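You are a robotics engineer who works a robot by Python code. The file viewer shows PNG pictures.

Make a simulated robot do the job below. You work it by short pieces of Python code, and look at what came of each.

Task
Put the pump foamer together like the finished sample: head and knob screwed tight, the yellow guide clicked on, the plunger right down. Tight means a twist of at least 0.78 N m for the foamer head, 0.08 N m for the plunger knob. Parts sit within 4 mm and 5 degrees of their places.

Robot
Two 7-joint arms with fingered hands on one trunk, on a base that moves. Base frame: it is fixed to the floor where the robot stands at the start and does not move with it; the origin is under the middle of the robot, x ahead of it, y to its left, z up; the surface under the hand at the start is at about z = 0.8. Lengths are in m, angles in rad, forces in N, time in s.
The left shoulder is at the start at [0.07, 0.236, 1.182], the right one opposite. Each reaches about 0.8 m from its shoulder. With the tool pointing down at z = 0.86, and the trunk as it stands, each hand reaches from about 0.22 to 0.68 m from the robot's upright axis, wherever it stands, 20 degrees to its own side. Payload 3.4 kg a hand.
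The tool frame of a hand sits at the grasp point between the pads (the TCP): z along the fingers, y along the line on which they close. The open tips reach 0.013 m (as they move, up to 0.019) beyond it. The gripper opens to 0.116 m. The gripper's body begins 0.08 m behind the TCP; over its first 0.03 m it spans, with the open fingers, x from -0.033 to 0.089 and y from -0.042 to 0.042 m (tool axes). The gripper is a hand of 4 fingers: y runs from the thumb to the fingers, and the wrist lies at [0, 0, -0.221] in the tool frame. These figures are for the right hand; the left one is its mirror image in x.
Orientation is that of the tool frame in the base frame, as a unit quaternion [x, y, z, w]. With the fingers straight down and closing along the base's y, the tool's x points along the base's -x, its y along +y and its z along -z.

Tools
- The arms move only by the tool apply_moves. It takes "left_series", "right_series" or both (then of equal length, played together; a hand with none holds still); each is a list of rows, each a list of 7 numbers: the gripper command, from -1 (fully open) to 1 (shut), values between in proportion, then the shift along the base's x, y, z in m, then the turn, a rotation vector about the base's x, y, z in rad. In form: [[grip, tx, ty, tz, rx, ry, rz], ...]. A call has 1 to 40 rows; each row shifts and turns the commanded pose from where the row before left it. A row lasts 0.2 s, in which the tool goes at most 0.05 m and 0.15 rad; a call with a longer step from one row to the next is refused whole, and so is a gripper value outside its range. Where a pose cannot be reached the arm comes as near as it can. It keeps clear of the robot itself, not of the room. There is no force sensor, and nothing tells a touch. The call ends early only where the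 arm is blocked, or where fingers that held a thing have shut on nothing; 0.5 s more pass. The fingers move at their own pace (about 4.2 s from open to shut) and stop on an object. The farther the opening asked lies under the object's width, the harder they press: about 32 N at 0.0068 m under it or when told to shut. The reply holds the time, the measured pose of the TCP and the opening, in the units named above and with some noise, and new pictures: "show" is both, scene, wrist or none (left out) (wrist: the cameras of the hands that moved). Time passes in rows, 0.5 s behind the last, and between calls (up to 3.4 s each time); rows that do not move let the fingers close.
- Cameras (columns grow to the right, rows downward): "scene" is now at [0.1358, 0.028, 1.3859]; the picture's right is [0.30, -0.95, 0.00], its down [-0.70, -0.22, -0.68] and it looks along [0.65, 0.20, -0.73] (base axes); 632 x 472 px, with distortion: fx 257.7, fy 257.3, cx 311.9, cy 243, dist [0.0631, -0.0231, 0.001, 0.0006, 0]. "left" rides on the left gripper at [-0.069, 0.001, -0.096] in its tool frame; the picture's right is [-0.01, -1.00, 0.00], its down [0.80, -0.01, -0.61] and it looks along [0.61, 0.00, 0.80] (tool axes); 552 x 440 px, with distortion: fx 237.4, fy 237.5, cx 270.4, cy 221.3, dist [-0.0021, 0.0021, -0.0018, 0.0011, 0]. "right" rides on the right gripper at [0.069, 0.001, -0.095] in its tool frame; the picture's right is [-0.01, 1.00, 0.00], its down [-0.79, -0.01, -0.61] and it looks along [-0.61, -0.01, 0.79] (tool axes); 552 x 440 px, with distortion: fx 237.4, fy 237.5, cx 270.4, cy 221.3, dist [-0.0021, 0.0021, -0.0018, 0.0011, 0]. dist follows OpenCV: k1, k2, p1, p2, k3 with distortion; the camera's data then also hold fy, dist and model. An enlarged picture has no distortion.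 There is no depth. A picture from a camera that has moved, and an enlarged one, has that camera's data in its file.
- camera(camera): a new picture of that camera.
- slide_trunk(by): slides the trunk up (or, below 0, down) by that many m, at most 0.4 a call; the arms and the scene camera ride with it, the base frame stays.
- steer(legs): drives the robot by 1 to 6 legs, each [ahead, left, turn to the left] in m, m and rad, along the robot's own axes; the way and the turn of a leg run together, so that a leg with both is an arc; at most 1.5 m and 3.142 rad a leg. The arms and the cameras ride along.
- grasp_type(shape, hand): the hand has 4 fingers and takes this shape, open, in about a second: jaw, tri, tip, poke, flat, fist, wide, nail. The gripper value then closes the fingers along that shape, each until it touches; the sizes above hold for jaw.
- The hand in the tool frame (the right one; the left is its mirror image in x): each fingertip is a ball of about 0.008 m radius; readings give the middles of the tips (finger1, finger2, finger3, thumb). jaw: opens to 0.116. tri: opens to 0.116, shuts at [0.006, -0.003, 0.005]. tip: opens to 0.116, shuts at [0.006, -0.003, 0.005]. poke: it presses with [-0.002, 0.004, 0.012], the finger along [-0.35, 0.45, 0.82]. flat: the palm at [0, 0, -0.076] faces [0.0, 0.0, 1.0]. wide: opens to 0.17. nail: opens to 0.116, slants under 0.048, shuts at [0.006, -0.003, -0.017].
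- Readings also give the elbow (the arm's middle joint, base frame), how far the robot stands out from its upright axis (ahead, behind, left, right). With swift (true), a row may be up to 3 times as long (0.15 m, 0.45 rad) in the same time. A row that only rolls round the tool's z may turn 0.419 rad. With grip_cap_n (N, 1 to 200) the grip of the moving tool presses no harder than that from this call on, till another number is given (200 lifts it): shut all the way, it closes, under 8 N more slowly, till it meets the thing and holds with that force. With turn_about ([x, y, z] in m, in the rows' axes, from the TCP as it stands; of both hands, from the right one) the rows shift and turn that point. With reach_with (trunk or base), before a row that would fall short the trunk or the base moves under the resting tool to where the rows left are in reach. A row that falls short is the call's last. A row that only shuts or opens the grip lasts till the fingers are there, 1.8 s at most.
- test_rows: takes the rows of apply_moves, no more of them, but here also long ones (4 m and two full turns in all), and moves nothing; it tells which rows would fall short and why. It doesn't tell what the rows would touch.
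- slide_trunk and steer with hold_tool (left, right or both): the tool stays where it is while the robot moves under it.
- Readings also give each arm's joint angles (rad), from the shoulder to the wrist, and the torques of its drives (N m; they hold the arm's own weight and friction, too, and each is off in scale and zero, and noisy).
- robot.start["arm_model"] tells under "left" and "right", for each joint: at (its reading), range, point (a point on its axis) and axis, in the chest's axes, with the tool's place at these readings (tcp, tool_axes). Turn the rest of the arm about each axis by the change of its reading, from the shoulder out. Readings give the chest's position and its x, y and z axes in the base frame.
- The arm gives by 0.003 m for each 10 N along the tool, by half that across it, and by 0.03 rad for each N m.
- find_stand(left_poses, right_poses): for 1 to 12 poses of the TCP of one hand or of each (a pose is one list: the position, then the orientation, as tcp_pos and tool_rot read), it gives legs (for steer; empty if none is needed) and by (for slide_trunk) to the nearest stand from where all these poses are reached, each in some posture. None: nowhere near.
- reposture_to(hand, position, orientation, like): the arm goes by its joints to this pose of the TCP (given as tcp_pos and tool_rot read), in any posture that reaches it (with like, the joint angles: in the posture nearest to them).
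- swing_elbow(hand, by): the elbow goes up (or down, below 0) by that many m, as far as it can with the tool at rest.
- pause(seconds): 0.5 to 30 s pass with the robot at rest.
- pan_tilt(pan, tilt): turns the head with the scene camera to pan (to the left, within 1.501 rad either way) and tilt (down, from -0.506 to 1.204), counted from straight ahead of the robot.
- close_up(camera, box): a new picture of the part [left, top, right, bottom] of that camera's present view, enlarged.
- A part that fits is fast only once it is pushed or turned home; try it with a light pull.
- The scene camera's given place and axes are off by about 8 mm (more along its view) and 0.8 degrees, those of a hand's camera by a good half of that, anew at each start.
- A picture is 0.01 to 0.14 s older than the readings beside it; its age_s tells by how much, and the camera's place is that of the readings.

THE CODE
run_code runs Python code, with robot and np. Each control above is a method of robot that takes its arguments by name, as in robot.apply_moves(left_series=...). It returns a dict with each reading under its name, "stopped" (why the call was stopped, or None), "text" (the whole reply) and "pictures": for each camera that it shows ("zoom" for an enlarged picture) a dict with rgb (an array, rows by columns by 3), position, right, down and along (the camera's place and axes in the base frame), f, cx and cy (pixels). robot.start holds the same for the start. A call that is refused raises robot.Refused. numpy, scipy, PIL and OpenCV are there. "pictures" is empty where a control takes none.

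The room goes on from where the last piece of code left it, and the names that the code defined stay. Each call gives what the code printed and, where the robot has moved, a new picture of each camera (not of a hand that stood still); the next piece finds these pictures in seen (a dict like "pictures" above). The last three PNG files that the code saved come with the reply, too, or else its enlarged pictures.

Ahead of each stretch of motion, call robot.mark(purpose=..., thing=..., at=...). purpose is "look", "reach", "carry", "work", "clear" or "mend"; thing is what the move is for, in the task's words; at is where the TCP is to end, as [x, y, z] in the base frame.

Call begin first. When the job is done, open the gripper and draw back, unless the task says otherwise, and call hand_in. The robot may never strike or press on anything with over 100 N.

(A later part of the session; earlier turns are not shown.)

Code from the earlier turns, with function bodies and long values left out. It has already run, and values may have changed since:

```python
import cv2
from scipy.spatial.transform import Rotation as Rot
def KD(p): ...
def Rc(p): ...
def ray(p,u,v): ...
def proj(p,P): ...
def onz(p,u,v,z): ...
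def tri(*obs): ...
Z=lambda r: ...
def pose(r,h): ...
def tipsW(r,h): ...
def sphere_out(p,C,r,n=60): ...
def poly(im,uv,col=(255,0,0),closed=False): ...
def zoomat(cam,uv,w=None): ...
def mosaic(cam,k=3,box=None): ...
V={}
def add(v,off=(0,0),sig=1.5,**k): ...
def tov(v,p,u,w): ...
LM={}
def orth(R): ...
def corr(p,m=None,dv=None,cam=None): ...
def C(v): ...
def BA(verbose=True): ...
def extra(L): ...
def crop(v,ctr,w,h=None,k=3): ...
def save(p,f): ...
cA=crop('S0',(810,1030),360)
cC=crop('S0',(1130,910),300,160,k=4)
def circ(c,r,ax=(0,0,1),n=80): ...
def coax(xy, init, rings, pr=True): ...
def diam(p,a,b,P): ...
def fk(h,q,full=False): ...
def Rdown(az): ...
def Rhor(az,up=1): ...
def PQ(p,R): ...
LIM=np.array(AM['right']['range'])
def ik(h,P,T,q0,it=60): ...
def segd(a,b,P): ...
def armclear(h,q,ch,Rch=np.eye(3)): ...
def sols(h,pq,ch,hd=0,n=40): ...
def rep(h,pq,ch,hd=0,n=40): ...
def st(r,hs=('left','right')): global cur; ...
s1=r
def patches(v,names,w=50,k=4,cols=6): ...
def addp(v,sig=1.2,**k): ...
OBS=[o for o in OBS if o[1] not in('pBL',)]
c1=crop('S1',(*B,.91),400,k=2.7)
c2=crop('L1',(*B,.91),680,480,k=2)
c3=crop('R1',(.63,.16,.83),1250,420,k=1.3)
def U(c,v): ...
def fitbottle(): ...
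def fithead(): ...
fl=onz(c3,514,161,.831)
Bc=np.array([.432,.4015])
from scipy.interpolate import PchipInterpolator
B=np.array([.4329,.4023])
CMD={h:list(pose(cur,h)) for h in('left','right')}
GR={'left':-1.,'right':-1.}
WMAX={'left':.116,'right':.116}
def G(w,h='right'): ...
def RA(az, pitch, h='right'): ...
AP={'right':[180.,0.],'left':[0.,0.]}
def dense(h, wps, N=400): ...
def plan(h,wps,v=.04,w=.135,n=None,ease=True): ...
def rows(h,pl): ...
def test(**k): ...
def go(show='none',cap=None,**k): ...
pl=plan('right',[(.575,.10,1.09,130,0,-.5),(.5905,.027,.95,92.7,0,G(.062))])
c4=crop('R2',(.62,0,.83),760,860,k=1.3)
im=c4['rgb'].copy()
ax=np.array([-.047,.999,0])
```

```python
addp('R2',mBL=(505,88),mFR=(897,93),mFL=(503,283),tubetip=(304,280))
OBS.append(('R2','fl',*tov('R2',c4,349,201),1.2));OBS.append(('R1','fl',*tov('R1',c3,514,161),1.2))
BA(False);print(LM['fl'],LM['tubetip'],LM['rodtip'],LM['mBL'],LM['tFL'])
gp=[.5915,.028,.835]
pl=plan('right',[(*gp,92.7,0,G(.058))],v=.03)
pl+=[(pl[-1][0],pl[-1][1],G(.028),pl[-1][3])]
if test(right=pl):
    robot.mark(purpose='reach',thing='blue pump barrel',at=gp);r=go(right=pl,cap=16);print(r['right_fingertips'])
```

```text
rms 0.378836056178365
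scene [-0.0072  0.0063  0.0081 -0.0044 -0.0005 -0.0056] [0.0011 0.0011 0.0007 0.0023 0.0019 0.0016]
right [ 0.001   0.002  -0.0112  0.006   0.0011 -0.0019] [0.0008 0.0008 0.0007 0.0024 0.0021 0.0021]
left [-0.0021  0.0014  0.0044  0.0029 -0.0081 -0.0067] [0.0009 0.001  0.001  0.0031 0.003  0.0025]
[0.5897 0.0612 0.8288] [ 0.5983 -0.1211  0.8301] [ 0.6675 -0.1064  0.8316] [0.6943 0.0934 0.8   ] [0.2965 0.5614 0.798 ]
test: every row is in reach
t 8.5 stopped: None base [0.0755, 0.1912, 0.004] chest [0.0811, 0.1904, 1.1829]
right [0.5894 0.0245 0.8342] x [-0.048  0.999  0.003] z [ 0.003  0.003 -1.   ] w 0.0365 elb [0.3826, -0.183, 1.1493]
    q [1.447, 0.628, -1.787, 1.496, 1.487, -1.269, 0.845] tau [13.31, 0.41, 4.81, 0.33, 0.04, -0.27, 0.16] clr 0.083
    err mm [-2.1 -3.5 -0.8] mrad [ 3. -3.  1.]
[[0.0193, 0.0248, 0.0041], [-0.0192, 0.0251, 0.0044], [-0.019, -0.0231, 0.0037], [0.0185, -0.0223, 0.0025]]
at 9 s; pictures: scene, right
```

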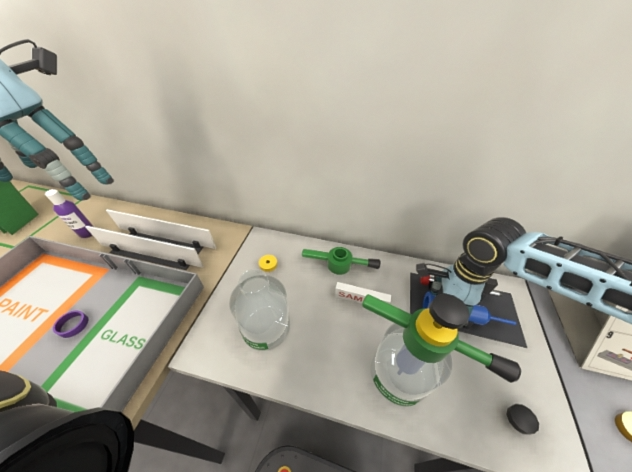

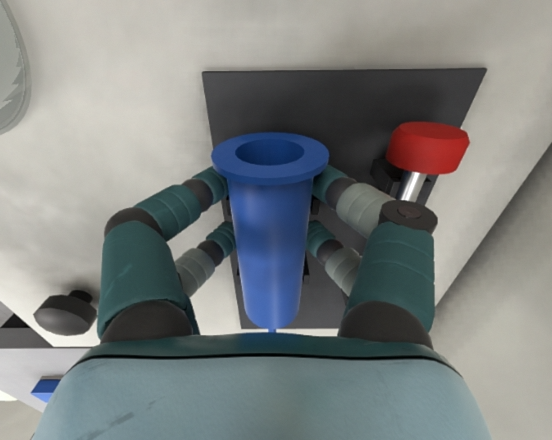

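```python
def ik2(h,P,T,q0,k=0.):
    q=np.array(q0,float)
    for it in range(40):
        p,R,pts,ax=fk(h,q,True);e=np.r_[P-p,.3*cv2.Rodrigues(T@R.T)[0].ravel()]
        if np.linalg.norm(e)<2e-4 and it: break
        J=np.vstack([np.cross(ax,p-pts).T,.3*ax.T]);free=np.ones(7)
        for _ in range(3):
            Jf=J*free;dq=Jf.T@np.linalg.solve(Jf@Jf.T+1e-5*np.eye(6),e)
            bad=((q<=LIM[:,0]+1e-6)&(dq<0))|((q>=LIM[:,1]-1e-6)&(dq>0))
            if not bad.any(): break
            free[bad]=0
        dq*=min(1,.1/max(np.abs(dq).max(),1e-9));q=np.clip(q+dq,LIM[:,0],LIM[:,1])
    return q,np.linalg.norm(e)
def sim(h,pl,q=None,ch=None,every=2):
    q=np.array(cur[h+'_joint angles'] if q is None else q);ch=np.array(cur['chest position'] if ch is None else ch);Rch=np.array(cur['chest axes']).T
    for i,(P,T,g,ap) in enumerate(pl):
        q,e=ik2(h,Rch.T@(P-ch),Rch.T@T,q)
        if i%every==every-1 or i==len(pl)-1: print(i,P.round(3),np.round(ap),q.round(2),'elb',(Rch@fk(h,q,True)[2][3]+ch).round(2),'clr %.3f'%armclear(h,q,ch,Rch),'ERR %.3f'%e if e>.001 else '')
    return q
from contextlib import contextmanager
@contextmanager
def asif(h,p,az,pi,g=None):
    old=(CMD[h],AP[h],GR[h]);CMD[h]=[np.array(p,float),RA(az,pi,h)];AP[h]=[az,pi];GR[h]=GR[h] if g is None else g
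    try: yield
    finally: CMD[h],AP[h],GR[h]=old
with asif('right',s1['right_tcp_pos'],180,0):
    sim('right',plan('right',[(.575,.10,1.09,130,0,-.5),(.5905,.027,.95,92.7,0,0)]),q=s1['right_joint angles'],every=20)
for dz in(0,.15):
  print('trunk',dz);ch=np.array(cur['chest position'])+[0,0,dz]
  with asif('right',[.59,.025,.985],92.7,0):
    q=sim('right',plan('right',[(.56,.2,1.14,70,50,0),(*B,1.16,48,90,0)]),ch=ch,q=cur['right_joint angles'] if dz else [1.623,.684,-1.672,1.593,1.607,-1.497,.86])
  for z in (1.16,1.025):
    for o in sols('right',PQ((*B,z),RA(48,90)),ch,n=50)[::3]: print('     ',z,o[0].round(2),o[1].round(2),round(o[2],3))
```

```text
12 [0.59  0.027 0.95 ] [93.  0.] [ 1.34  0.64 -1.3   1.57  1.39 -1.7   0.84] elb [ 0.38 -0.19  1.14] clr 0.110 
trunk 0
1 [0.588 0.055 1.029] [88. 10.] [ 1.7   0.69 -1.54  1.58  1.78 -1.53  0.92] elb [ 0.38 -0.2   1.21] clr 0.118 
3 [0.582 0.099 1.081] [82. 24.] [ 1.7   0.73 -1.44  1.63  1.89 -1.42  1.06] elb [ 0.37 -0.21  1.22] clr 0.122 
5 [0.572 0.149 1.12 ] [76. 37.] [ 1.68  0.76 -1.36  1.76  1.9  -1.21  1.25] elb [ 0.36 -0.22  1.21] clr 0.119 
7 [0.559 0.203 1.141] [70. 51.] [ 1.66  0.78 -1.36  1.93  1.76 -0.92  1.53] elb [ 0.36 -0.22  1.21] clr 0.107 
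9 [0.533 0.262 1.15 ] [63. 64.] [ 1.64  0.72 -1.43  2.14  1.23 -0.67  2.12] elb [ 0.37 -0.21  1.2 ] clr 0.090 
11 [0.491 0.326 1.157] [56. 76.] [ 1.44  0.49 -1.37  2.27  0.47 -0.89  2.7 ] elb [ 0.4  -0.15  1.16] clr 0.061 
13 [0.445 0.387 1.16 ] [50. 87.] [ 1.3   0.14 -1.47  2.23 -0.05 -1.21  2.9 ] elb [ 0.41 -0.06  1.11] clr 0.021 
14 [0.433 0.402 1.16 ] [48. 90.] [ 1.28  0.05 -1.51  2.19 -0.15 -1.27  2.93] elb [ 0.41 -0.03  1.1 ] clr 0.011 
      1.16 [ 0.15 -0.28 -1.11  2.19 -0.35 -0.97  1.78] [0.2  0.05 0.93] 0.099
      1.16 [-0.09 -0.4  -1.08  2.19 -0.33 -0.89  1.51] [0.14 0.08 0.94] 0.122
      1.16 [ 1.65  0.04 -1.69  2.19 -0.04 -1.3  -3.  ] [ 0.42 -0.03  1.2 ] 0.053
      1.16 [ 2.1  -0.06 -1.88  2.19  0.11 -1.29 -2.56] [ 0.39 -0.01  1.31] 0.106
      1.025 [ 0.09  0.02 -1.17  2.03  2.53  0.6  -0.94] [ 0.19 -0.03  0.91] 0.075
      1.025 [ 0.39  0.12 -1.36  2.03 -0.68 -0.78  2.56] [ 0.26 -0.05  0.93] 0.048
      1.025 [ 0.8   0.15 -1.63  2.03 -0.65 -1.01  2.93] [ 0.34 -0.06  0.99] -0.003
      1.025 [ 0.89  0.14 -1.69  2.03 -0.63 -1.06  3.  ] [ 0.36 -0.06  1.01] -0.016
      1.025 [ 1.21  0.07 -1.9   2.03 -0.53 -1.22 -3.  ] [ 0.4  -0.04  1.08] -0.004
trunk 0.15
1 [0.588 0.055 1.029] [88. 10.] [ 1.47  0.68 -1.69  1.56  1.61 -1.24  0.89] elb [ 0.38 -0.2   1.31] clr 0.118 
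3 [0.582 0.099 1.081] [82. 24.] [ 1.47  0.75 -1.59  1.68  1.71 -1.13  1.  ] elb [ 0.37 -0.21  1.31] clr 0.122 
5 [0.572 0.149 1.12 ] [76. 37.] [ 1.44  0.8  -1.52  1.83  1.7  -0.93  1.18] elb [ 0.36 -0.22  1.31] clr 0.119 
7 [0.559 0.203 1.141] [70. 51.] [ 1.39  0.81 -1.53  1.98  1.48 -0.65  1.49] elb [ 0.35 -0.23  1.3 ] clr 0.107 
9 [0.533 0.262 1.15 ] [63. 64.] [ 1.17  0.72 -1.45  2.12  0.75 -0.56  2.11] elb [ 0.36 -0.21  1.25] clr 0.090 
11 [0.491 0.326 1.157] [56. 76.] [ 0.76  0.48 -1.31  2.18  0.04 -0.72  2.41] elb [ 0.33 -0.15  1.15] clr 0.066 
13 [0.445 0.387 1.16 ] [50. 87.] [ 0.43  0.19 -1.34  2.06 -0.58 -0.75  2.54] elb [ 0.27 -0.07  1.09] clr 0.072 
14 [0.433 0.402 1.16 ] [48. 90.] [ 0.36  0.13 -1.36  2.   -0.74 -0.74  2.59] elb [ 0.25 -0.05  1.08] clr 0.083 
      1.16 [-0.2  -0.11 -1.01  2.    2.74  0.41 -1.43] [0.11 0.01 1.07] 0.128
      1.16 [ 0.51  0.15 -1.46  2.   -0.74 -0.83  2.74] [ 0.29 -0.06  1.09] 0.071
      1.16 [-0.55 -0.36 -0.86  2.   -2.86  0.38 -2.47] [0.03 0.07 1.11] 0.134
      1.16 [-0.58 -0.39 -0.85  2.    0.34 -0.39  0.58] [0.03 0.08 1.12] 0.134
      1.16 [ 0.82  0.15 -1.68  2.   -0.69 -1.02  3.  ] [ 0.35 -0.06  1.14] 0.057
      1.16 [ 1.15  0.07 -1.9   2.   -0.58 -1.2  -3.  ] [ 0.4  -0.04  1.21] 0.066
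      1.16 [ 1.24  0.04 -1.96  2.   -0.54 -1.24 -2.93] [ 0.4  -0.03  1.23] 0.072
      1.16 [ 1.87 -0.36 -2.28  2.   -0.16 -1.48 -2.28] [0.39 0.07 1.39] 0.127
      1.025 [-0.05  0.04 -1.11  1.61  1.5   0.27  0.05] [ 0.15 -0.03  1.06] 0.079
      1.025 [ 0.11  0.11 -1.26  1.61  1.66  0.42  0.06] [ 0.19 -0.05  1.06] 0.079
      1.025 [-0.25 -0.09 -0.9   1.61 -2.58 -0.07 -2.39] [ 0.1  -0.    1.07] 0.079
      1.025 [-0.27 -0.1  -0.88  1.61 -2.86 -0.06 -2.12] [0.1  0.   1.07] 0.079
      1.025 [-0.27 -0.11 -0.88  1.61  0.2   0.06  1.1 ] [0.09 0.   1.07] 0.079
      1.025 [-0.29 -0.12 -0.85  1.61  2.86 -0.06 -1.59] [0.09 0.01 1.07] 0.079
      1.025 [ 0.64  0.13 -1.8   1.61 -1.13 -0.88 -2.88] [ 0.31 -0.05  1.11] 0.048
      1.025 [-0.55 -0.4  -0.59  1.61  1.54 -0.37 -0.62] [0.04 0.07 1.11] 0.079
at 9 s; pictures: none, as the robot has not moved
```

```python
def trunk(by,**k):
    r=robot.slide_trunk(by=by,**k)
    for h in CMD:
        if k.get('hold_tool') not in(h,'both'): CMD[h][0]=CMD[h][0]+[0,0,by]
    st(r);print({h:((pose(r,h)[0]-CMD[h][0])*1e3).round(1) for h in CMD});return r
robot.mark(purpose='carry',thing='blue pump barrel',at=[B[0],B[1],1.025])
r=trunk(.15)
if not r['stopped'] and r['right_width']>.033:
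    pl=plan('right',[(.565,.22,1.14,70,50,GR['right']),(*B,1.16,48,90,GR['right'])])
    if test(right=pl): r=go(right=pl);print(r['right_fingertips'])
```

```text
t 11.1 stopped: None base [0.0755, 0.1912, 0.004] chest [0.0807, 0.1908, 1.3316]
left [0.408  0.6547 1.3195] x [-1.     0.002  0.002] z [-0.002  0.    -1.   ] w 0.1156 elb [0.1101, 0.6715, 1.4549]
    q [0.503, 2.058, -0.161, 1.81, -1.051, 1.819, -1.429] tau [2.64, 9.05, 4.58, -2.12, 0.21, -0.01, 0.09] clr 0.414
right [0.5896 0.025  0.9824] x [-0.045  0.999  0.001] z [ 0.001  0.001 -1.   ] w 0.0365 elb [0.3822, -0.1838, 1.2982]
    q [1.459, 0.628, -1.803, 1.501, 1.496, -1.264, 0.85] tau [13.64, -0.38, 5.4, 0.14, -0.06, -0.11, 0.17] clr 0.114
{'left': array([-0.3, -0.5,  0.3]), 'right': array([-1.9, -3. , -2.6])}
test: every row is in reach
t 14.8 stopped: None base [0.0755, 0.1912, 0.004] chest [0.0806, 0.1915, 1.333]
right [0.4315 0.3979 1.1593] x [-0.001  0.003  1.   ] z [ 0.668  0.744 -0.001] w 0.0365 elb [0.2572, -0.0613, 1.0778]
    q [0.38, 0.155, -1.377, 2.03, -0.738, -0.752, 2.611] tau [5.33, -5.9, 1.57, 4.98, -0.73, 0.49, 0.1] clr 0.084
    err mm [-1.4 -4.4 -0.7] mrad [-3. -1.  1.]
[[0.0193, 0.0248, 0.0041], [-0.0187, 0.025, 0.0043], [-0.019, -0.0231, 0.0037], [0.0185, -0.0223, 0.0025]]
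at 15 s; pictures: scene, right, left
```

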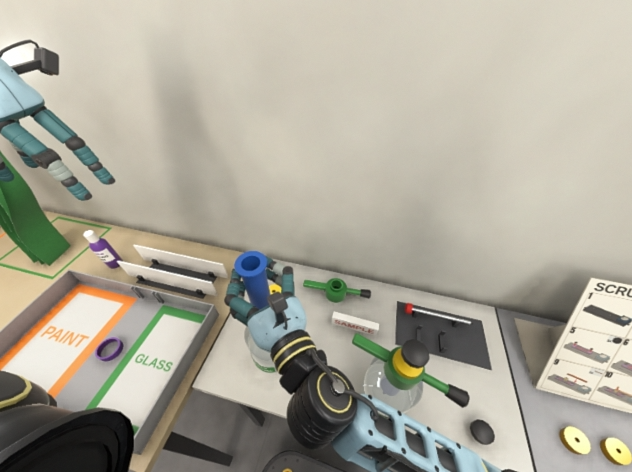

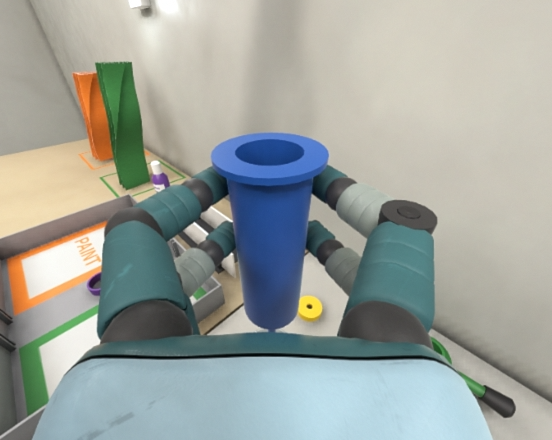

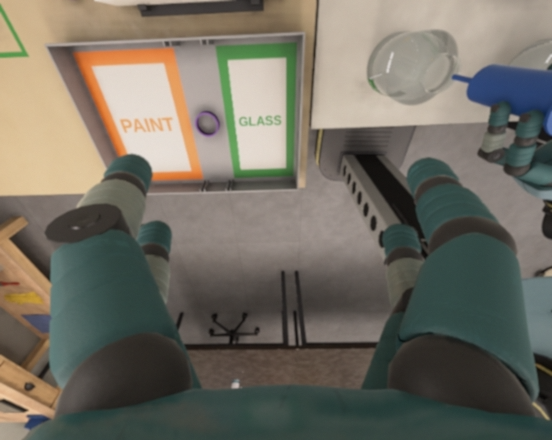

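```python
def snap(name,P=None,w=None,h=None,k=4,box=None):
    cam={'S':'scene','R':'right','L':'left'}[name[0]]
    if P is not None:
        p=corr(robot.camera(camera=cam)['pictures'][cam],cam=cam);uv=proj(p,P)[0];h=h or w
        box=(int(uv[0]-w/2),int(uv[1]-h/2),int(uv[0]+w/2),int(uv[1]+h/2))
    V[name]=mosaic(cam,k,box)
    if cam!='scene': V[name]['loose']=1.6
    return C(name)
def draw(p,rings,f=None):
    im=p['rgb'].copy()
    for rg in rings: poly(im,proj(p,circ(rg[0],rg[1],rg[2] if len(rg)>2 else (0,0,1))),rg[3] if len(rg)>3 else (255,0,0))
    if f: save(im,f)
    return im
p,R=pose(cur,'right');o=p+R@[0,.001,.005];ax=R[:,0]
rings=[(o+.037*ax,.026,ax),(o-.081*ax,.02,ax),(o-.146*ax,.0035,ax),((*B,.9892),.0259,(0,0,1),(0,255,0))]
a=snap('R3',box=(170,110,370,350));b=snap('L3',box=(340,0,552,190),k=6);c=snap('S3',(*B,1.1),150,k=6)
draw(a,rings,'a.png');draw(b,rings,'b.png');draw(c,rings,'c.png');print(o)
```

```text
[0.4356 0.401  1.1593]
at 15 s; pictures: a.png, b.png, c.png
```

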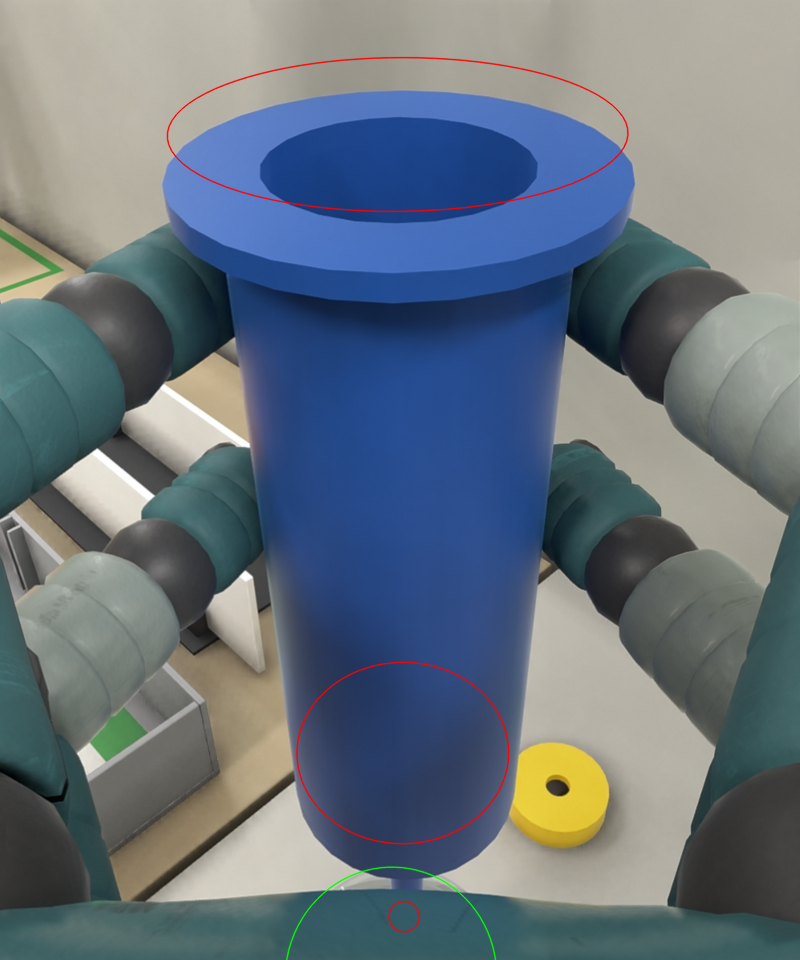

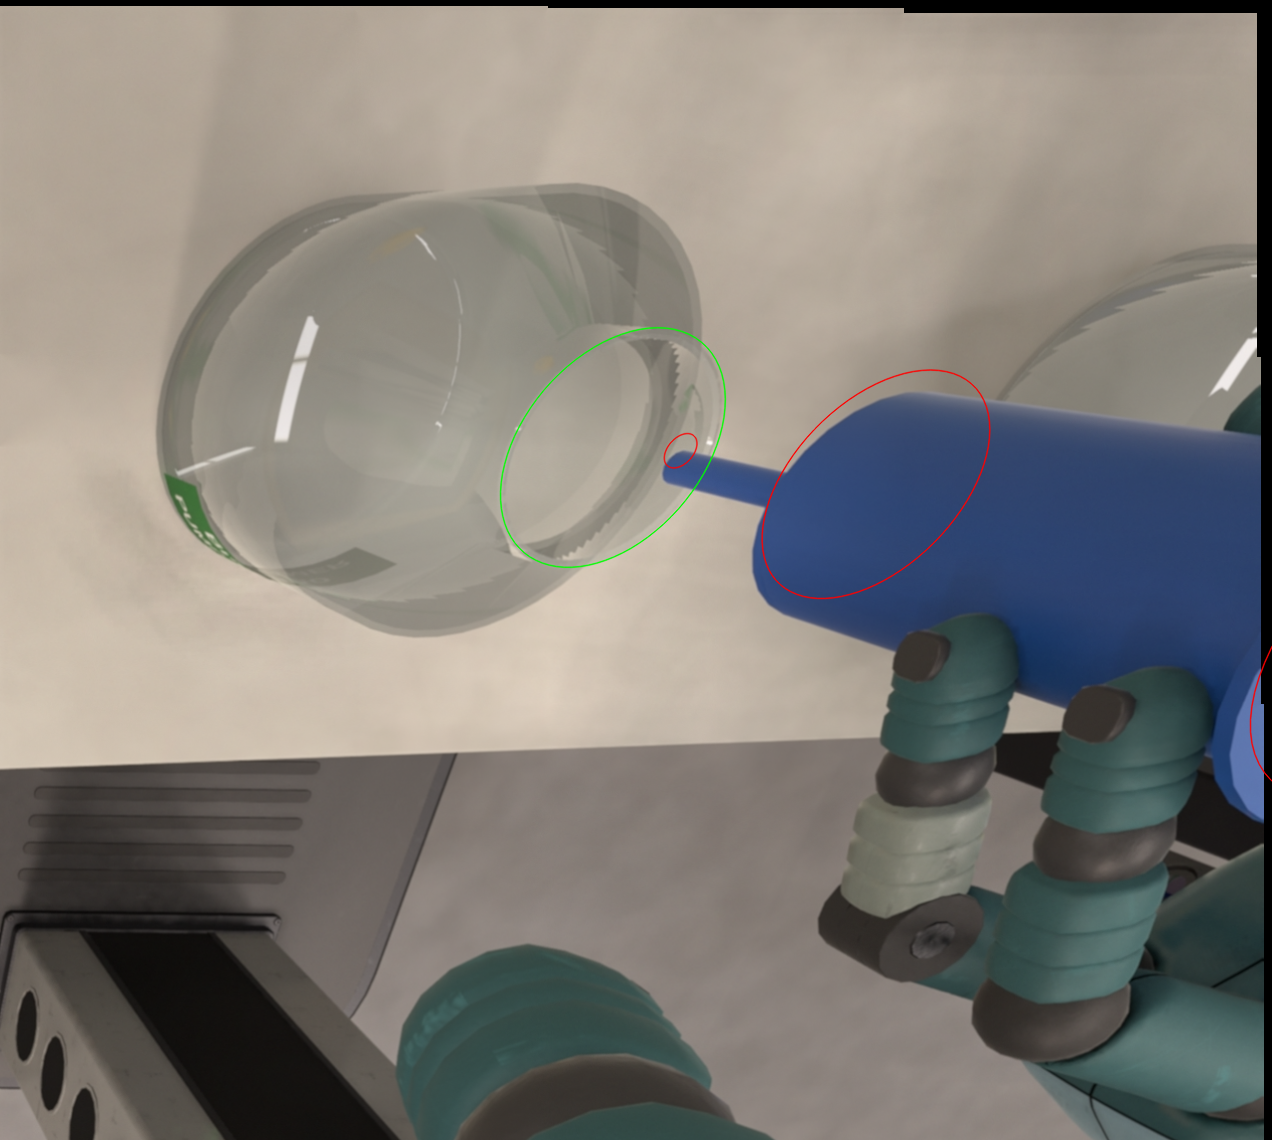

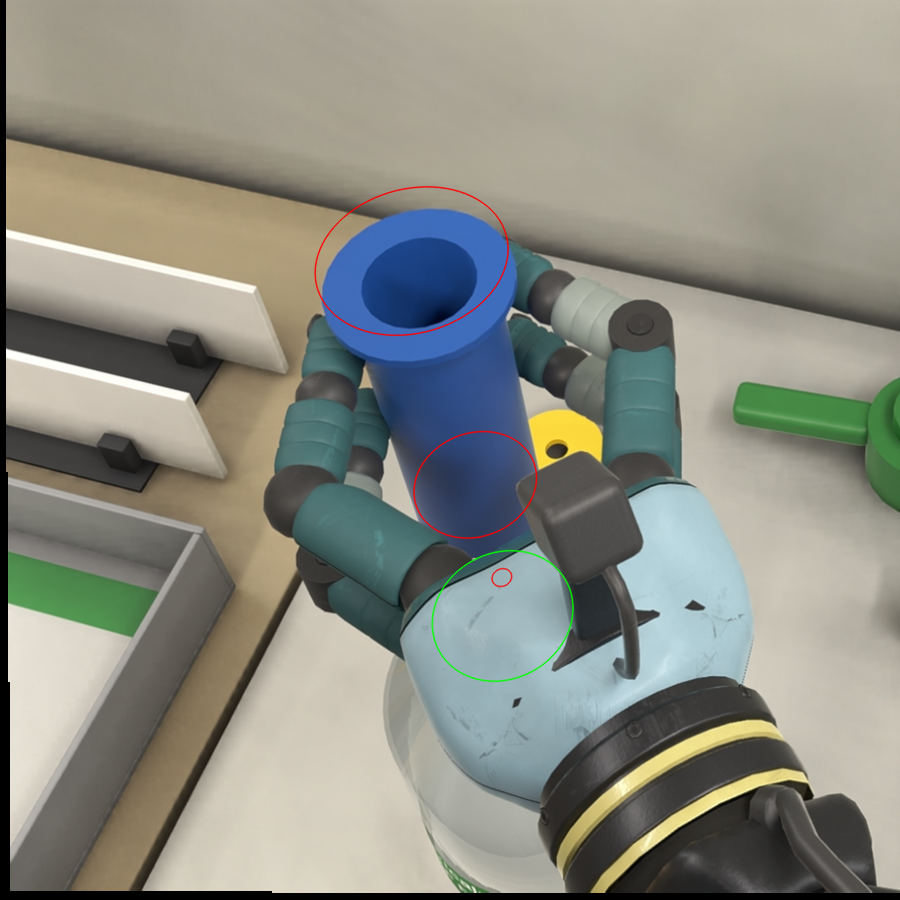

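```python
d=coax(o[:2],dict(z=1.195,r=.026,ri=.0155),[('z','r',a,[(163,184),(220,128),(400,91),(570,125),(635,182),(570,248),(395,273),(220,245)]),('z','ri',a,[(260,170),(400,117),(538,170),(398,222)]),('z','r',c,[(323,298),(360,232),(437,209),(500,237),(517,272),(475,337),(402,361),(345,340)]),('z','ri',c,[(362,288),(428,238),(476,276),(410,328)])])
F=np.array([d['x'],d['y'],d['z']]);print('in tool',R.T@(F-p))
print('tube tip',onz(b,678,467,F[2]-.1825))
coax(o[:2],{},[(F[2]-.118,.02,b,[(753,565),(790,462),(850,413),(905,393),(770,605)])])
coax(o[:2],{},[(F[2]-.118,.02,a,[(297,810),(330,855),(405,879),(480,856),(514,815)])])
coax(o[:2],{},[(.9892,.0259,b,[(500,495),(540,390),(655,326),(724,400),(680,505),(570,566)])])
print('guide',proj(a,LM['guide']),proj(c,LM['guide']))
```

```text
{'x': 0.4312, 'y': 0.3967, 'z': 1.193, 'r': 0.0259, 'ri': 0.0154} rms mm 0.41
in tool [ 0.0337  0.0007 -0.0011]
tube tip [0.4321 0.3976 1.0105]
{'x': 0.4317, 'y': 0.3989} rms mm 0.2
{'x': 0.4326, 'y': 0.3964} rms mm 0.61
{'x': 0.4332, 'y': 0.4026} rms mm 0.14
guide [[553.5617 786.8221]] [[555.8174 447.935 ]]
at 15 s; pictures: none, as the robot has not moved
```

```python
def rebase(h):
    CMD[h]=list(pose(cur,h))
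rebase('right');rebase('left')
g=GR['right']
pr=plan('right',[(.4327,.4028,1.135,48,90,g),(.4327,.4028,1.023,48,90,g)],v=.016)
pl=plan('left',[(.425,.50,1.22,95,0,-.5),(*B,1.10,138,0,G(.062))],w=.14);print(len(pr),len(pl))
sim('left',pl,every=5)
pr2=pr+[pr[-1]]*(len(pl)-len(pr))
if test(right=pr2,left=pl):
    robot.mark(purpose='carry',thing='blue pump barrel',at=[.4327,.4028,1.023]);r=go(right=pr,left=pl)
```

```text
10 19
4 [0.414 0.607 1.303] [35.  0.] [ 0.4   2.17 -0.13  1.94 -0.94  1.65 -0.74] elb [0.12 0.65 1.48] clr 0.415 
9 [0.421 0.542 1.255] [73.  0.] [ 0.24  2.34 -0.09  2.14 -0.83  1.36  0.05] elb [0.13 0.62 1.52] clr 0.415 
14 [0.428 0.466 1.184] [111.   0.] [-0.05  2.57  0.05  2.29 -0.73  0.96  0.86] elb [0.19 0.57 1.56] clr 0.321 
18 [0.433 0.402 1.1  ] [138.   0.] [-0.48  2.57  0.32  2.31 -1.04  0.77  1.77] elb [0.28 0.57 1.53] clr 0.216 
test: every row is in reach
t 20.7 stopped: None base [0.0755, 0.1912, 0.004] chest [0.0804, 0.1911, 1.3326]
right [0.4335 0.4039 1.0233] x [0.008 0.    1.   ] z [ 0.673  0.74  -0.005] w 0.036 elb [0.0917, 0.0072, 1.069]
    q [-0.29, -0.119, -0.862, 1.614, 0.0, 0.058, 1.281] tau [1.74, -7.02, -3.1, 5.62, -0.09, 0.97, 0.13] clr 0.081
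left [0.4302 0.4012 1.1003] x [ 0.745 -0.667  0.001] z [-0.001 -0.002 -1.   ] w 0.0621 elb [0.2833, 0.6073, 1.486]
    q [-0.585, 2.36, 0.469, 2.327, -1.229, 0.963, 1.901] tau [6.33, 3.86, 3.59, -1.16, 0.21, -0.04, 0.14] clr 0.215
    err mm [0.8 1.1 0.3] mrad [-0.  8. -5.]
    err mm [-2.7 -1.1  0.3] mrad [-2.  1.  3.]
at 21 s; pictures: scene, right, left
```

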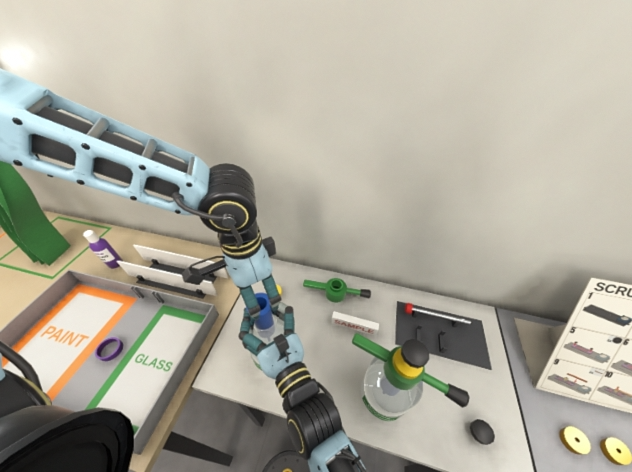

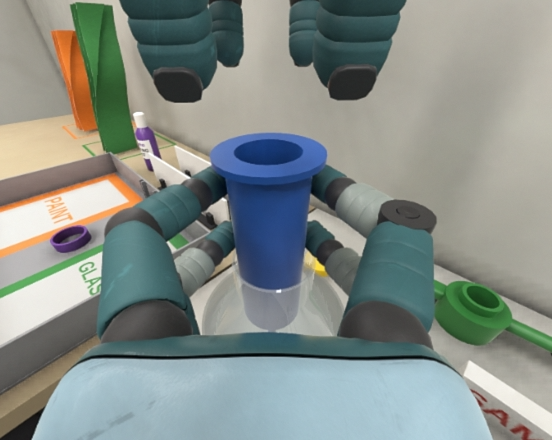

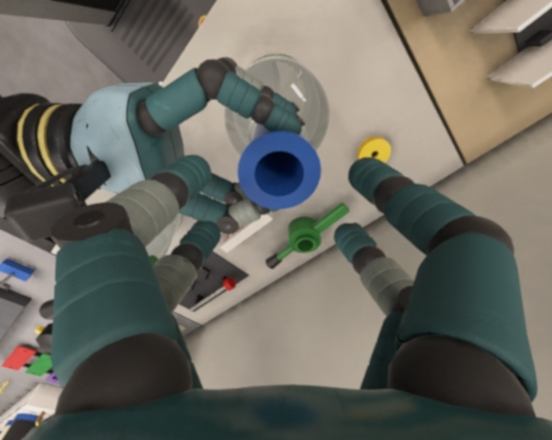

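```python
b=snap('L4',box=(160,40,490,340));a=snap('R4',box=(170,110,540,360))
p,R=pose(cur,'right');F=p+R@[.0337,.0007,-.0011];print(F)
save(patches('L4',list(LM)),'a.png')
rings=[(F,.026),(F,.0155),((*B,.9892),.0259,(0,0,1),(0,255,0)),((.6602,.2836,.8509),.0156)]
draw(b,rings,'b.png');draw(a,rings,'c.png')
```

```text
[0.4335 0.4026 1.057 ]
at 21 s; pictures: a.png, b.png, c.png
```

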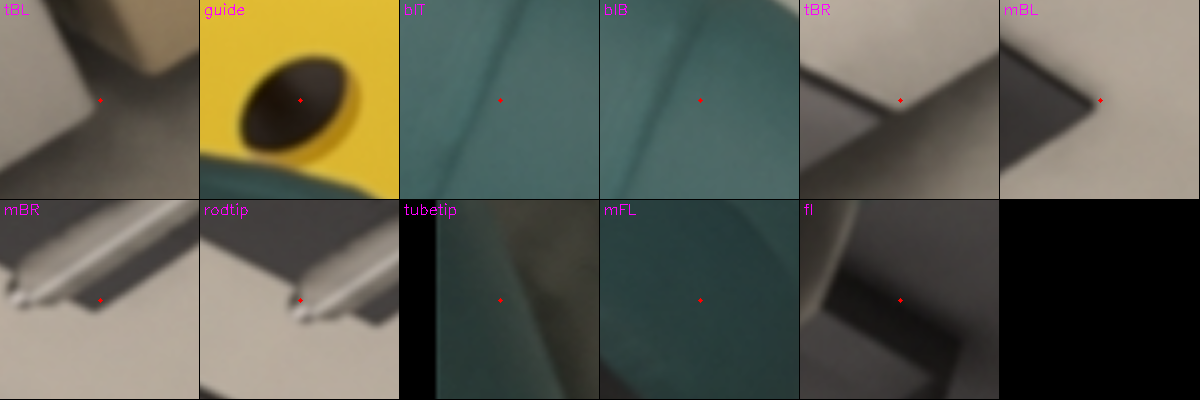

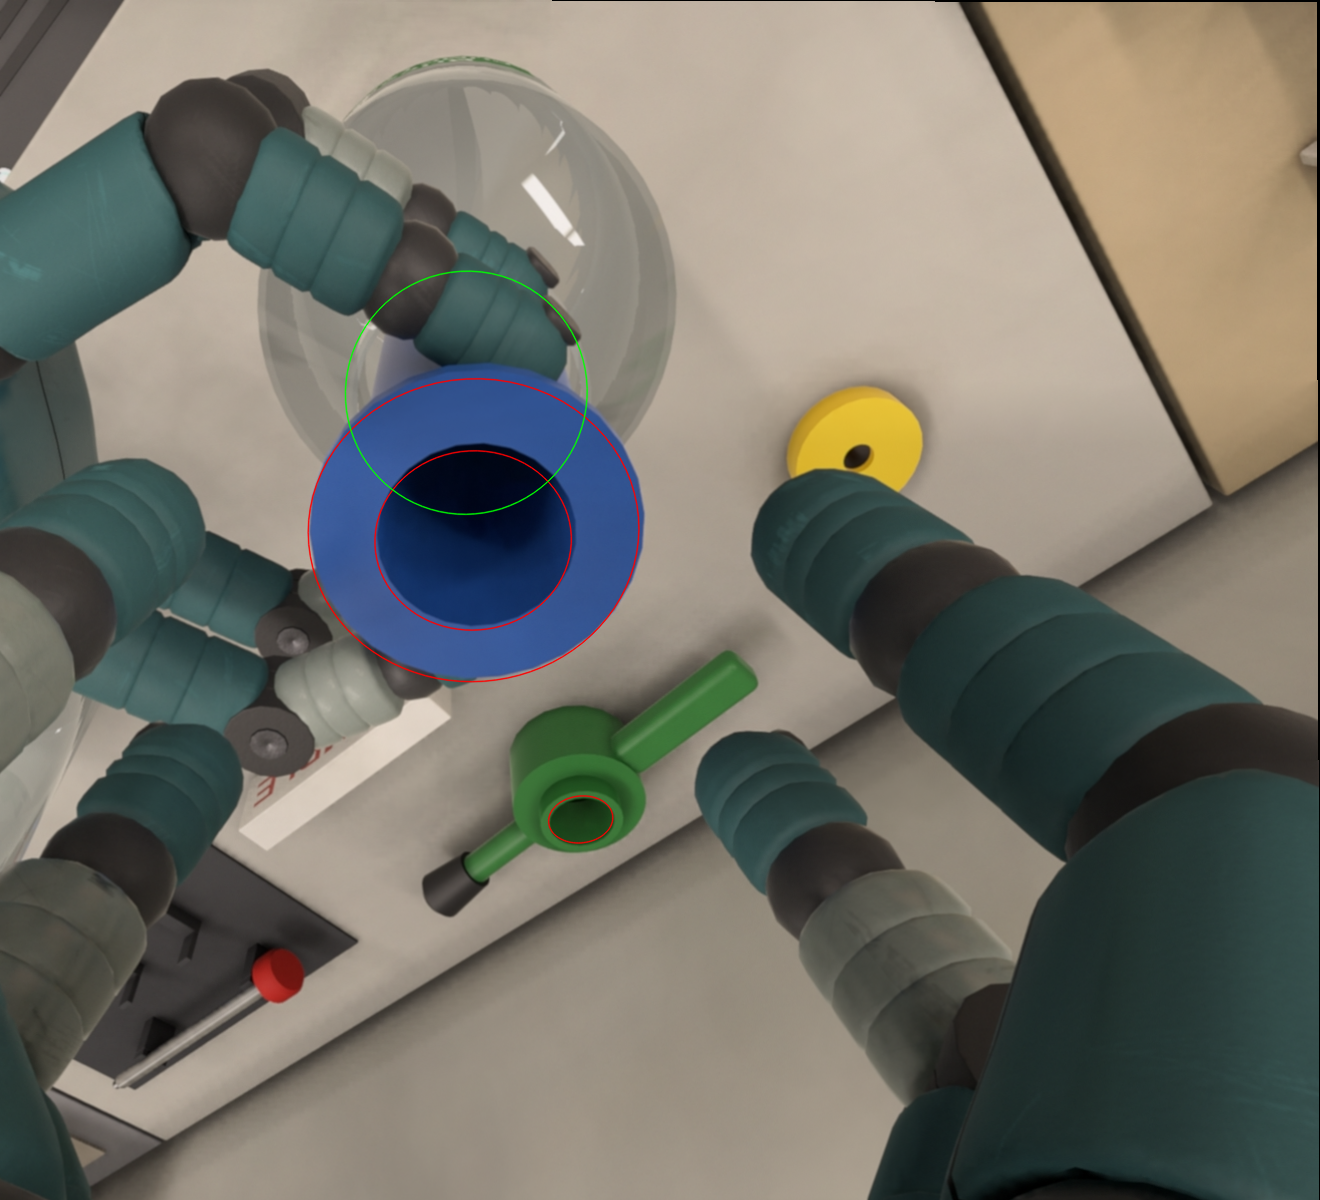

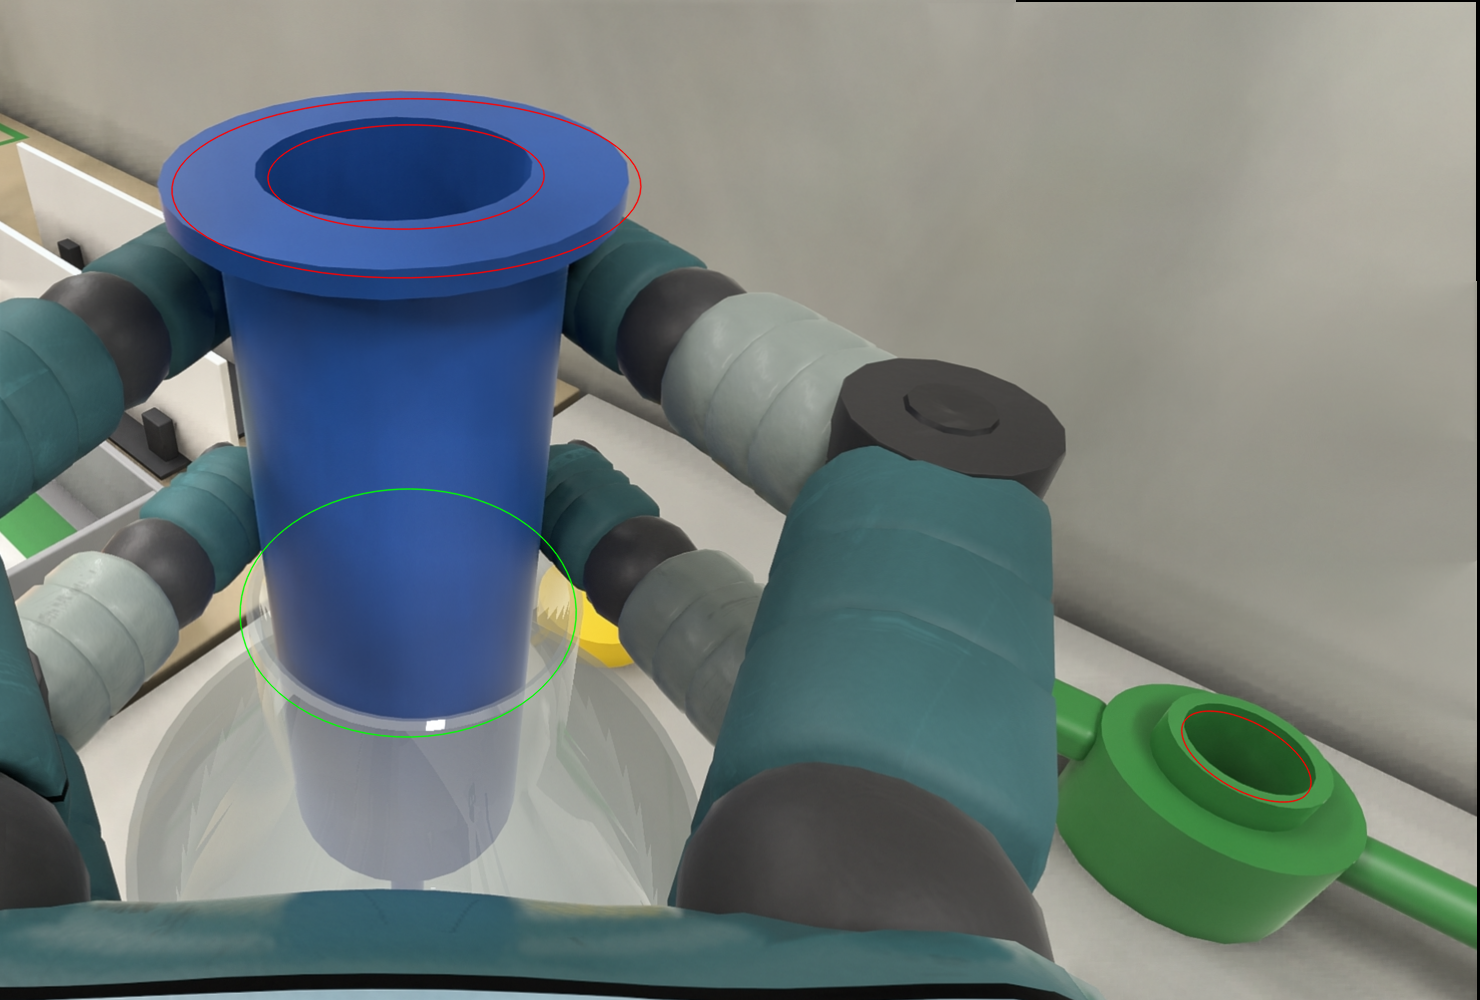

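```python
def addc(v,n,p,pts,z,sig=1.2):
    d=coax(onz(p,*np.mean(pts,0),z)[:2],dict(r=.02),[(z,'r',p,pts)],False);uv=proj(p,[d['x'],d['y'],z])[0];OBS.append((v,n,*tov(v,p,*uv),sig));return d
addp('L4',tBL=(96,111),guide=(301,112),tBR=(899,111),mBL=(1097,108),mBR=(98,312))
addc('L4','fl4',b,[(378,535),(477,444),(576,533),(475,626)],1.057);addc('R4','fl4',a,[(255,172),(396,117),(532,167),(392,220)],1.057)
addc('R3','fl3',C('R3'),[(260,170),(400,117),(538,170),(398,222)],1.193);addc('S3','fl3',C('S3'),[(362,288),(428,238),(476,276),(410,328)],1.193)
add('R3',guide=(557.5,785.5));add('S3',guide=(557,448.5))
addc('S0','col',U(cC,'S0'),[(558,193),(650,134),(724,185),(635,246)],.851);addc('R1','col',U(c3,'R1'),[(1116,376),(1160,334),(1203,372),(1158,413)],.851)
addc('R4','col',a,[(1182,722),(1212,703),(1270,722),(1316,772),(1288,794),(1225,772)],.851);add('L4',col=(581,820.5))
BA(False);print(LM['fl4'],LM['col'],LM['guide'],LM['tFL'])
rebase('left');F=LM['fl4']
pl=plan('left',[(F[0],F[1],1.08,138,0,G(.055)),(F[0],F[1],1.0575,138,0,G(.052))],v=.015)
pl+=[(pl[-1][0],pl[-1][1],G(.025),pl[-1][3])]
if test(left=pl):
    robot.mark(purpose='reach',thing='flange of the blue pump barrel',at=[F[0],F[1],1.0575]);r=go(left=pl,cap=9);print(r['left_fingertips'],r['right_tcp_pos'],r['right_width'])
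```

```text
rms 0.3678458052943418
scene [-0.0073  0.0064  0.0081 -0.0034  0.0001 -0.005 ] [0.0009 0.0009 0.0006 0.0017 0.0014 0.0014]
right [ 0.0008  0.0023 -0.0114  0.0055  0.0003 -0.0005] [0.0006 0.0007 0.0006 0.0019 0.0015 0.0016]
left [-0.0023  0.0013  0.0043  0.0036 -0.0077 -0.0056] [0.0009 0.0008 0.0007 0.002  0.0022 0.0018]
[0.4328 0.4039 1.0572] [0.6607 0.2836 0.8515] [0.6019 0.4728 0.8128] [0.2971 0.5611 0.7986]
test: every row is in reach
t 22.7 stopped: None base [0.0755, 0.1912, 0.004] chest [0.0806, 0.1912, 1.3334]
left [0.4327 0.404  1.0566] x [ 0.745 -0.667  0.001] z [-0.001 -0.002 -1.   ] w 0.0358 elb [0.3062, 0.6136, 1.4624]
    q [-0.77, 2.339, 0.494, 2.299, -1.407, 0.92, 1.986] tau [7.41, 3.45, 4.15, -1.52, -0.08, 0.13, 0.1] clr 0.187
    err mm [-0.1  0.1 -0.9] mrad [-2.  1.  3.]
[[-0.02, 0.0252, 0.0039], [0.0185, 0.0238, 0.0041], [0.0193, -0.0235, 0.0042], [-0.0187, -0.0247, 0.0041]] [0.434, 0.4045, 1.0242] 0.036
at 23 s; pictures: scene, right, left
```

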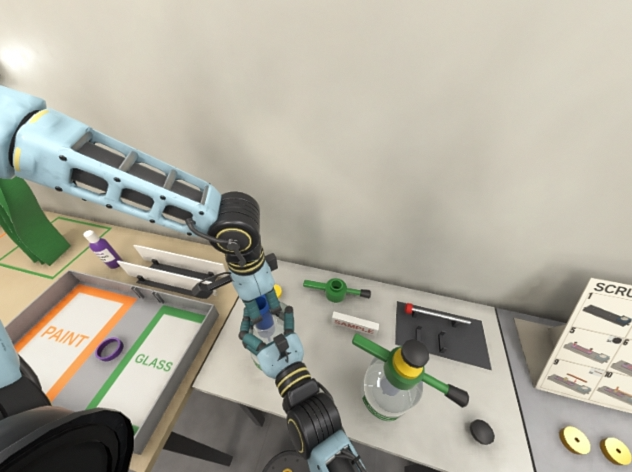

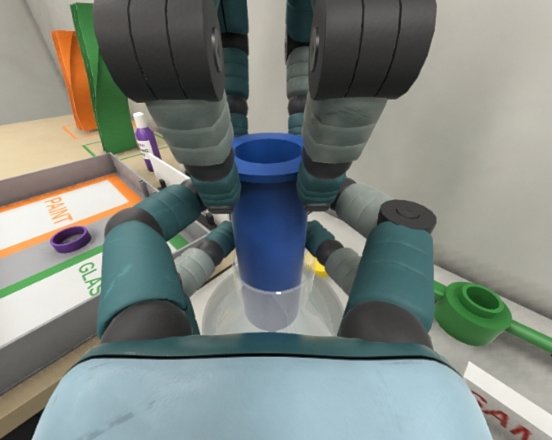

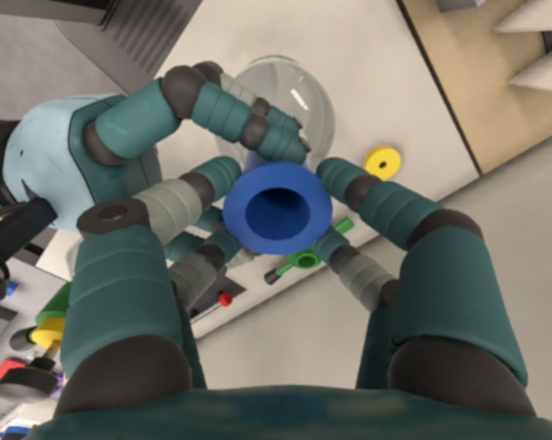

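```python
robot.mark(purpose='clear',thing='blue pump barrel',at=cur['right_tcp_pos'])
r=st(robot.grasp_type(shape='wide',hand='right'));GR['right']=-1.;WMAX['right']=.17;print(r['right_fingertips'],r['left_fingertips'])
save(np.hstack([robot.camera(camera=c)['pictures'][c]['rgb'] for c in('right','left')]),'a.png')
if not r['stopped'] and r['left_width']>.031 and r['right_width']>.16:
    robot.mark(purpose='carry',thing='blue pump barrel',at=[B[0],B[1],.992]);r=trunk(-.058)
```

```text
t 23.6 stopped: None base [0.0755, 0.1912, 0.004] chest [0.0804, 0.1912, 1.3334]
left [0.4329 0.4029 1.0575] x [ 0.745 -0.667  0.001] z [-0.001 -0.002 -1.   ] w 0.0363 elb [0.3047, 0.6156, 1.4581]
    q [-0.766, 2.337, 0.496, 2.299, -1.405, 0.922, 1.983] tau [6.38, 3.41, 3.68, -0.86, 0.15, -0.04, 0.09] clr 0.188
right [0.4324 0.4036 1.0227] x [ 0.002 -0.001  1.   ] z [ 0.672  0.741 -0.001] w 0.1672 elb [0.0905, 0.0076, 1.0698]
    q [-0.288, -0.115, -0.864, 1.613, 0.0, 0.065, 1.279] tau [2.1, -6.45, -2.96, 5.31, -0.09, 0.9, 0.14] clr 0.081
[[0.0193, 0.0895, -0.0088], [-0.0195, 0.0899, -0.0098], [-0.0185, -0.0884, -0.0096], [0.0192, -0.0917, -0.0101]] [[-0.02, 0.0252, 0.0039], [0.0185, 0.0238, 0.0041], [0.0193, -0.0235, 0.0042], [-0.0187, -0.0247, 0.0041]]
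t 24.9 stopped: None base [0.0755, 0.1912, 0.004] chest [0.0791, 0.1917, 1.2757]
left [0.4336 0.4021 0.9999] x [ 0.745 -0.667  0.001] z [-0.001 -0.002 -1.   ] w 0.0362 elb [0.303, 0.6128, 1.4001]
    q [-0.761, 2.339, 0.492, 2.299, -1.398, 0.92, 1.979] tau [6.02, 3.52, 2.95, -0.88, 0.12, 0.08, 0.06] clr 0.158
right [0.4314 0.4044 0.9662] x [ 0.002 -0.001  1.   ] z [ 0.674  0.739 -0.001] w 0.1688 elb [0.0904, 0.0094, 1.0096]
    q [-0.286, -0.113, -0.869, 1.614, 0.08, 0.063, 1.203] tau [2.16, -7.22, -2.85, 5.25, -0.03, 0.88, 0.12] clr 0.085
{'left': array([ 0.8, -1.8,  0.4]), 'right': array([-1.3,  1.6,  1.2])}
at 25 s; pictures: scene, right, left, a.png
```

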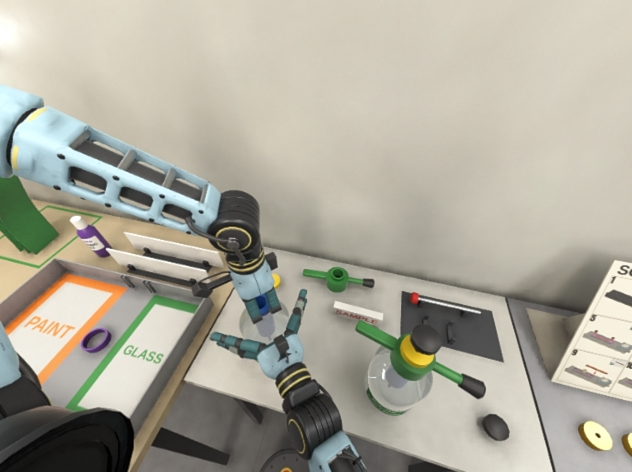

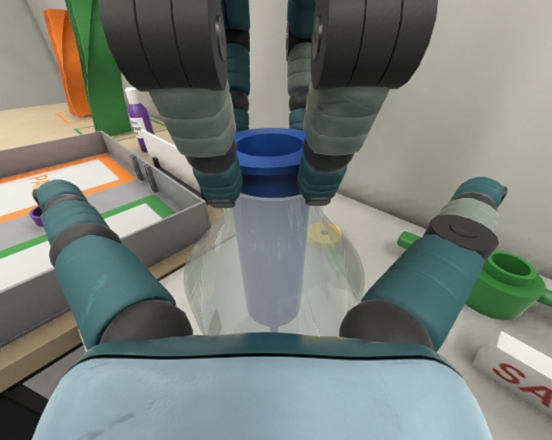

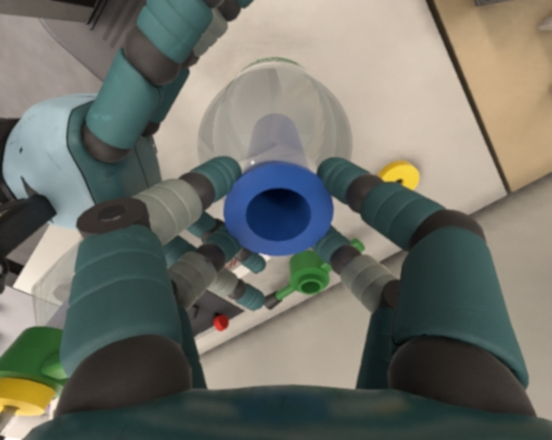

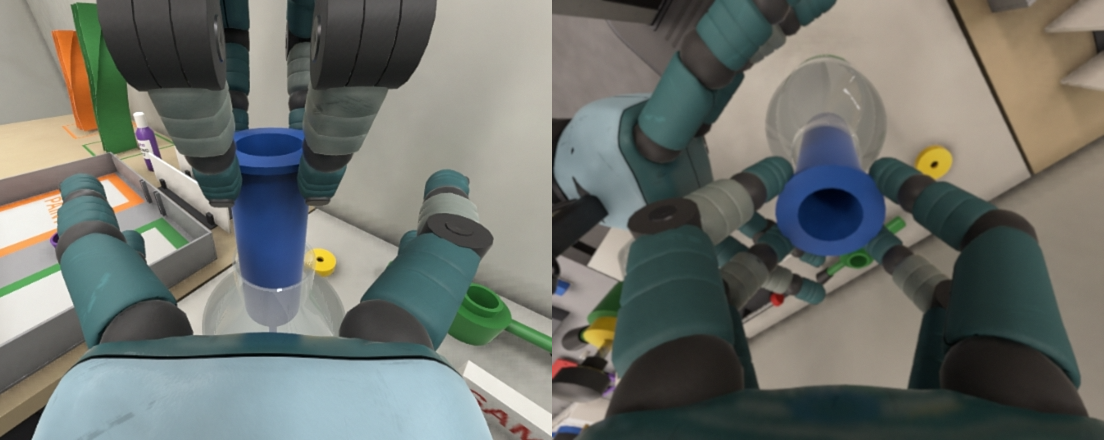

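```python
a=snap('R5',box=(190,100,360,260),k=6);b=snap('L5',box=(190,120,370,280),k=6)
p,R=pose(cur,'left');F=p.copy()
rings=[(F,.026),(F,.0155),((*B,.9895),.0259,(0,0,1),(0,255,0))]
draw(a,rings,'a.png');draw(b,rings,'b.png');fitbottle();print(cur['right_fingertips'])
```

```text
{'x': 0.4332, 'y': 0.4023, 'zt': 0.9894, 'rn': 0.0259, 'rb': 0.0542, 'zb': 0.8017, 'zs': 0.9298, 'rs': 0.0546} rms mm 0.35
[[0.0184, 0.0951, -0.0141], [-0.0191, 0.0948, -0.0138], [-0.0196, -0.0904, -0.011], [0.019, -0.0949, -0.0126]]
at 25 s; pictures: a.png, b.png
```

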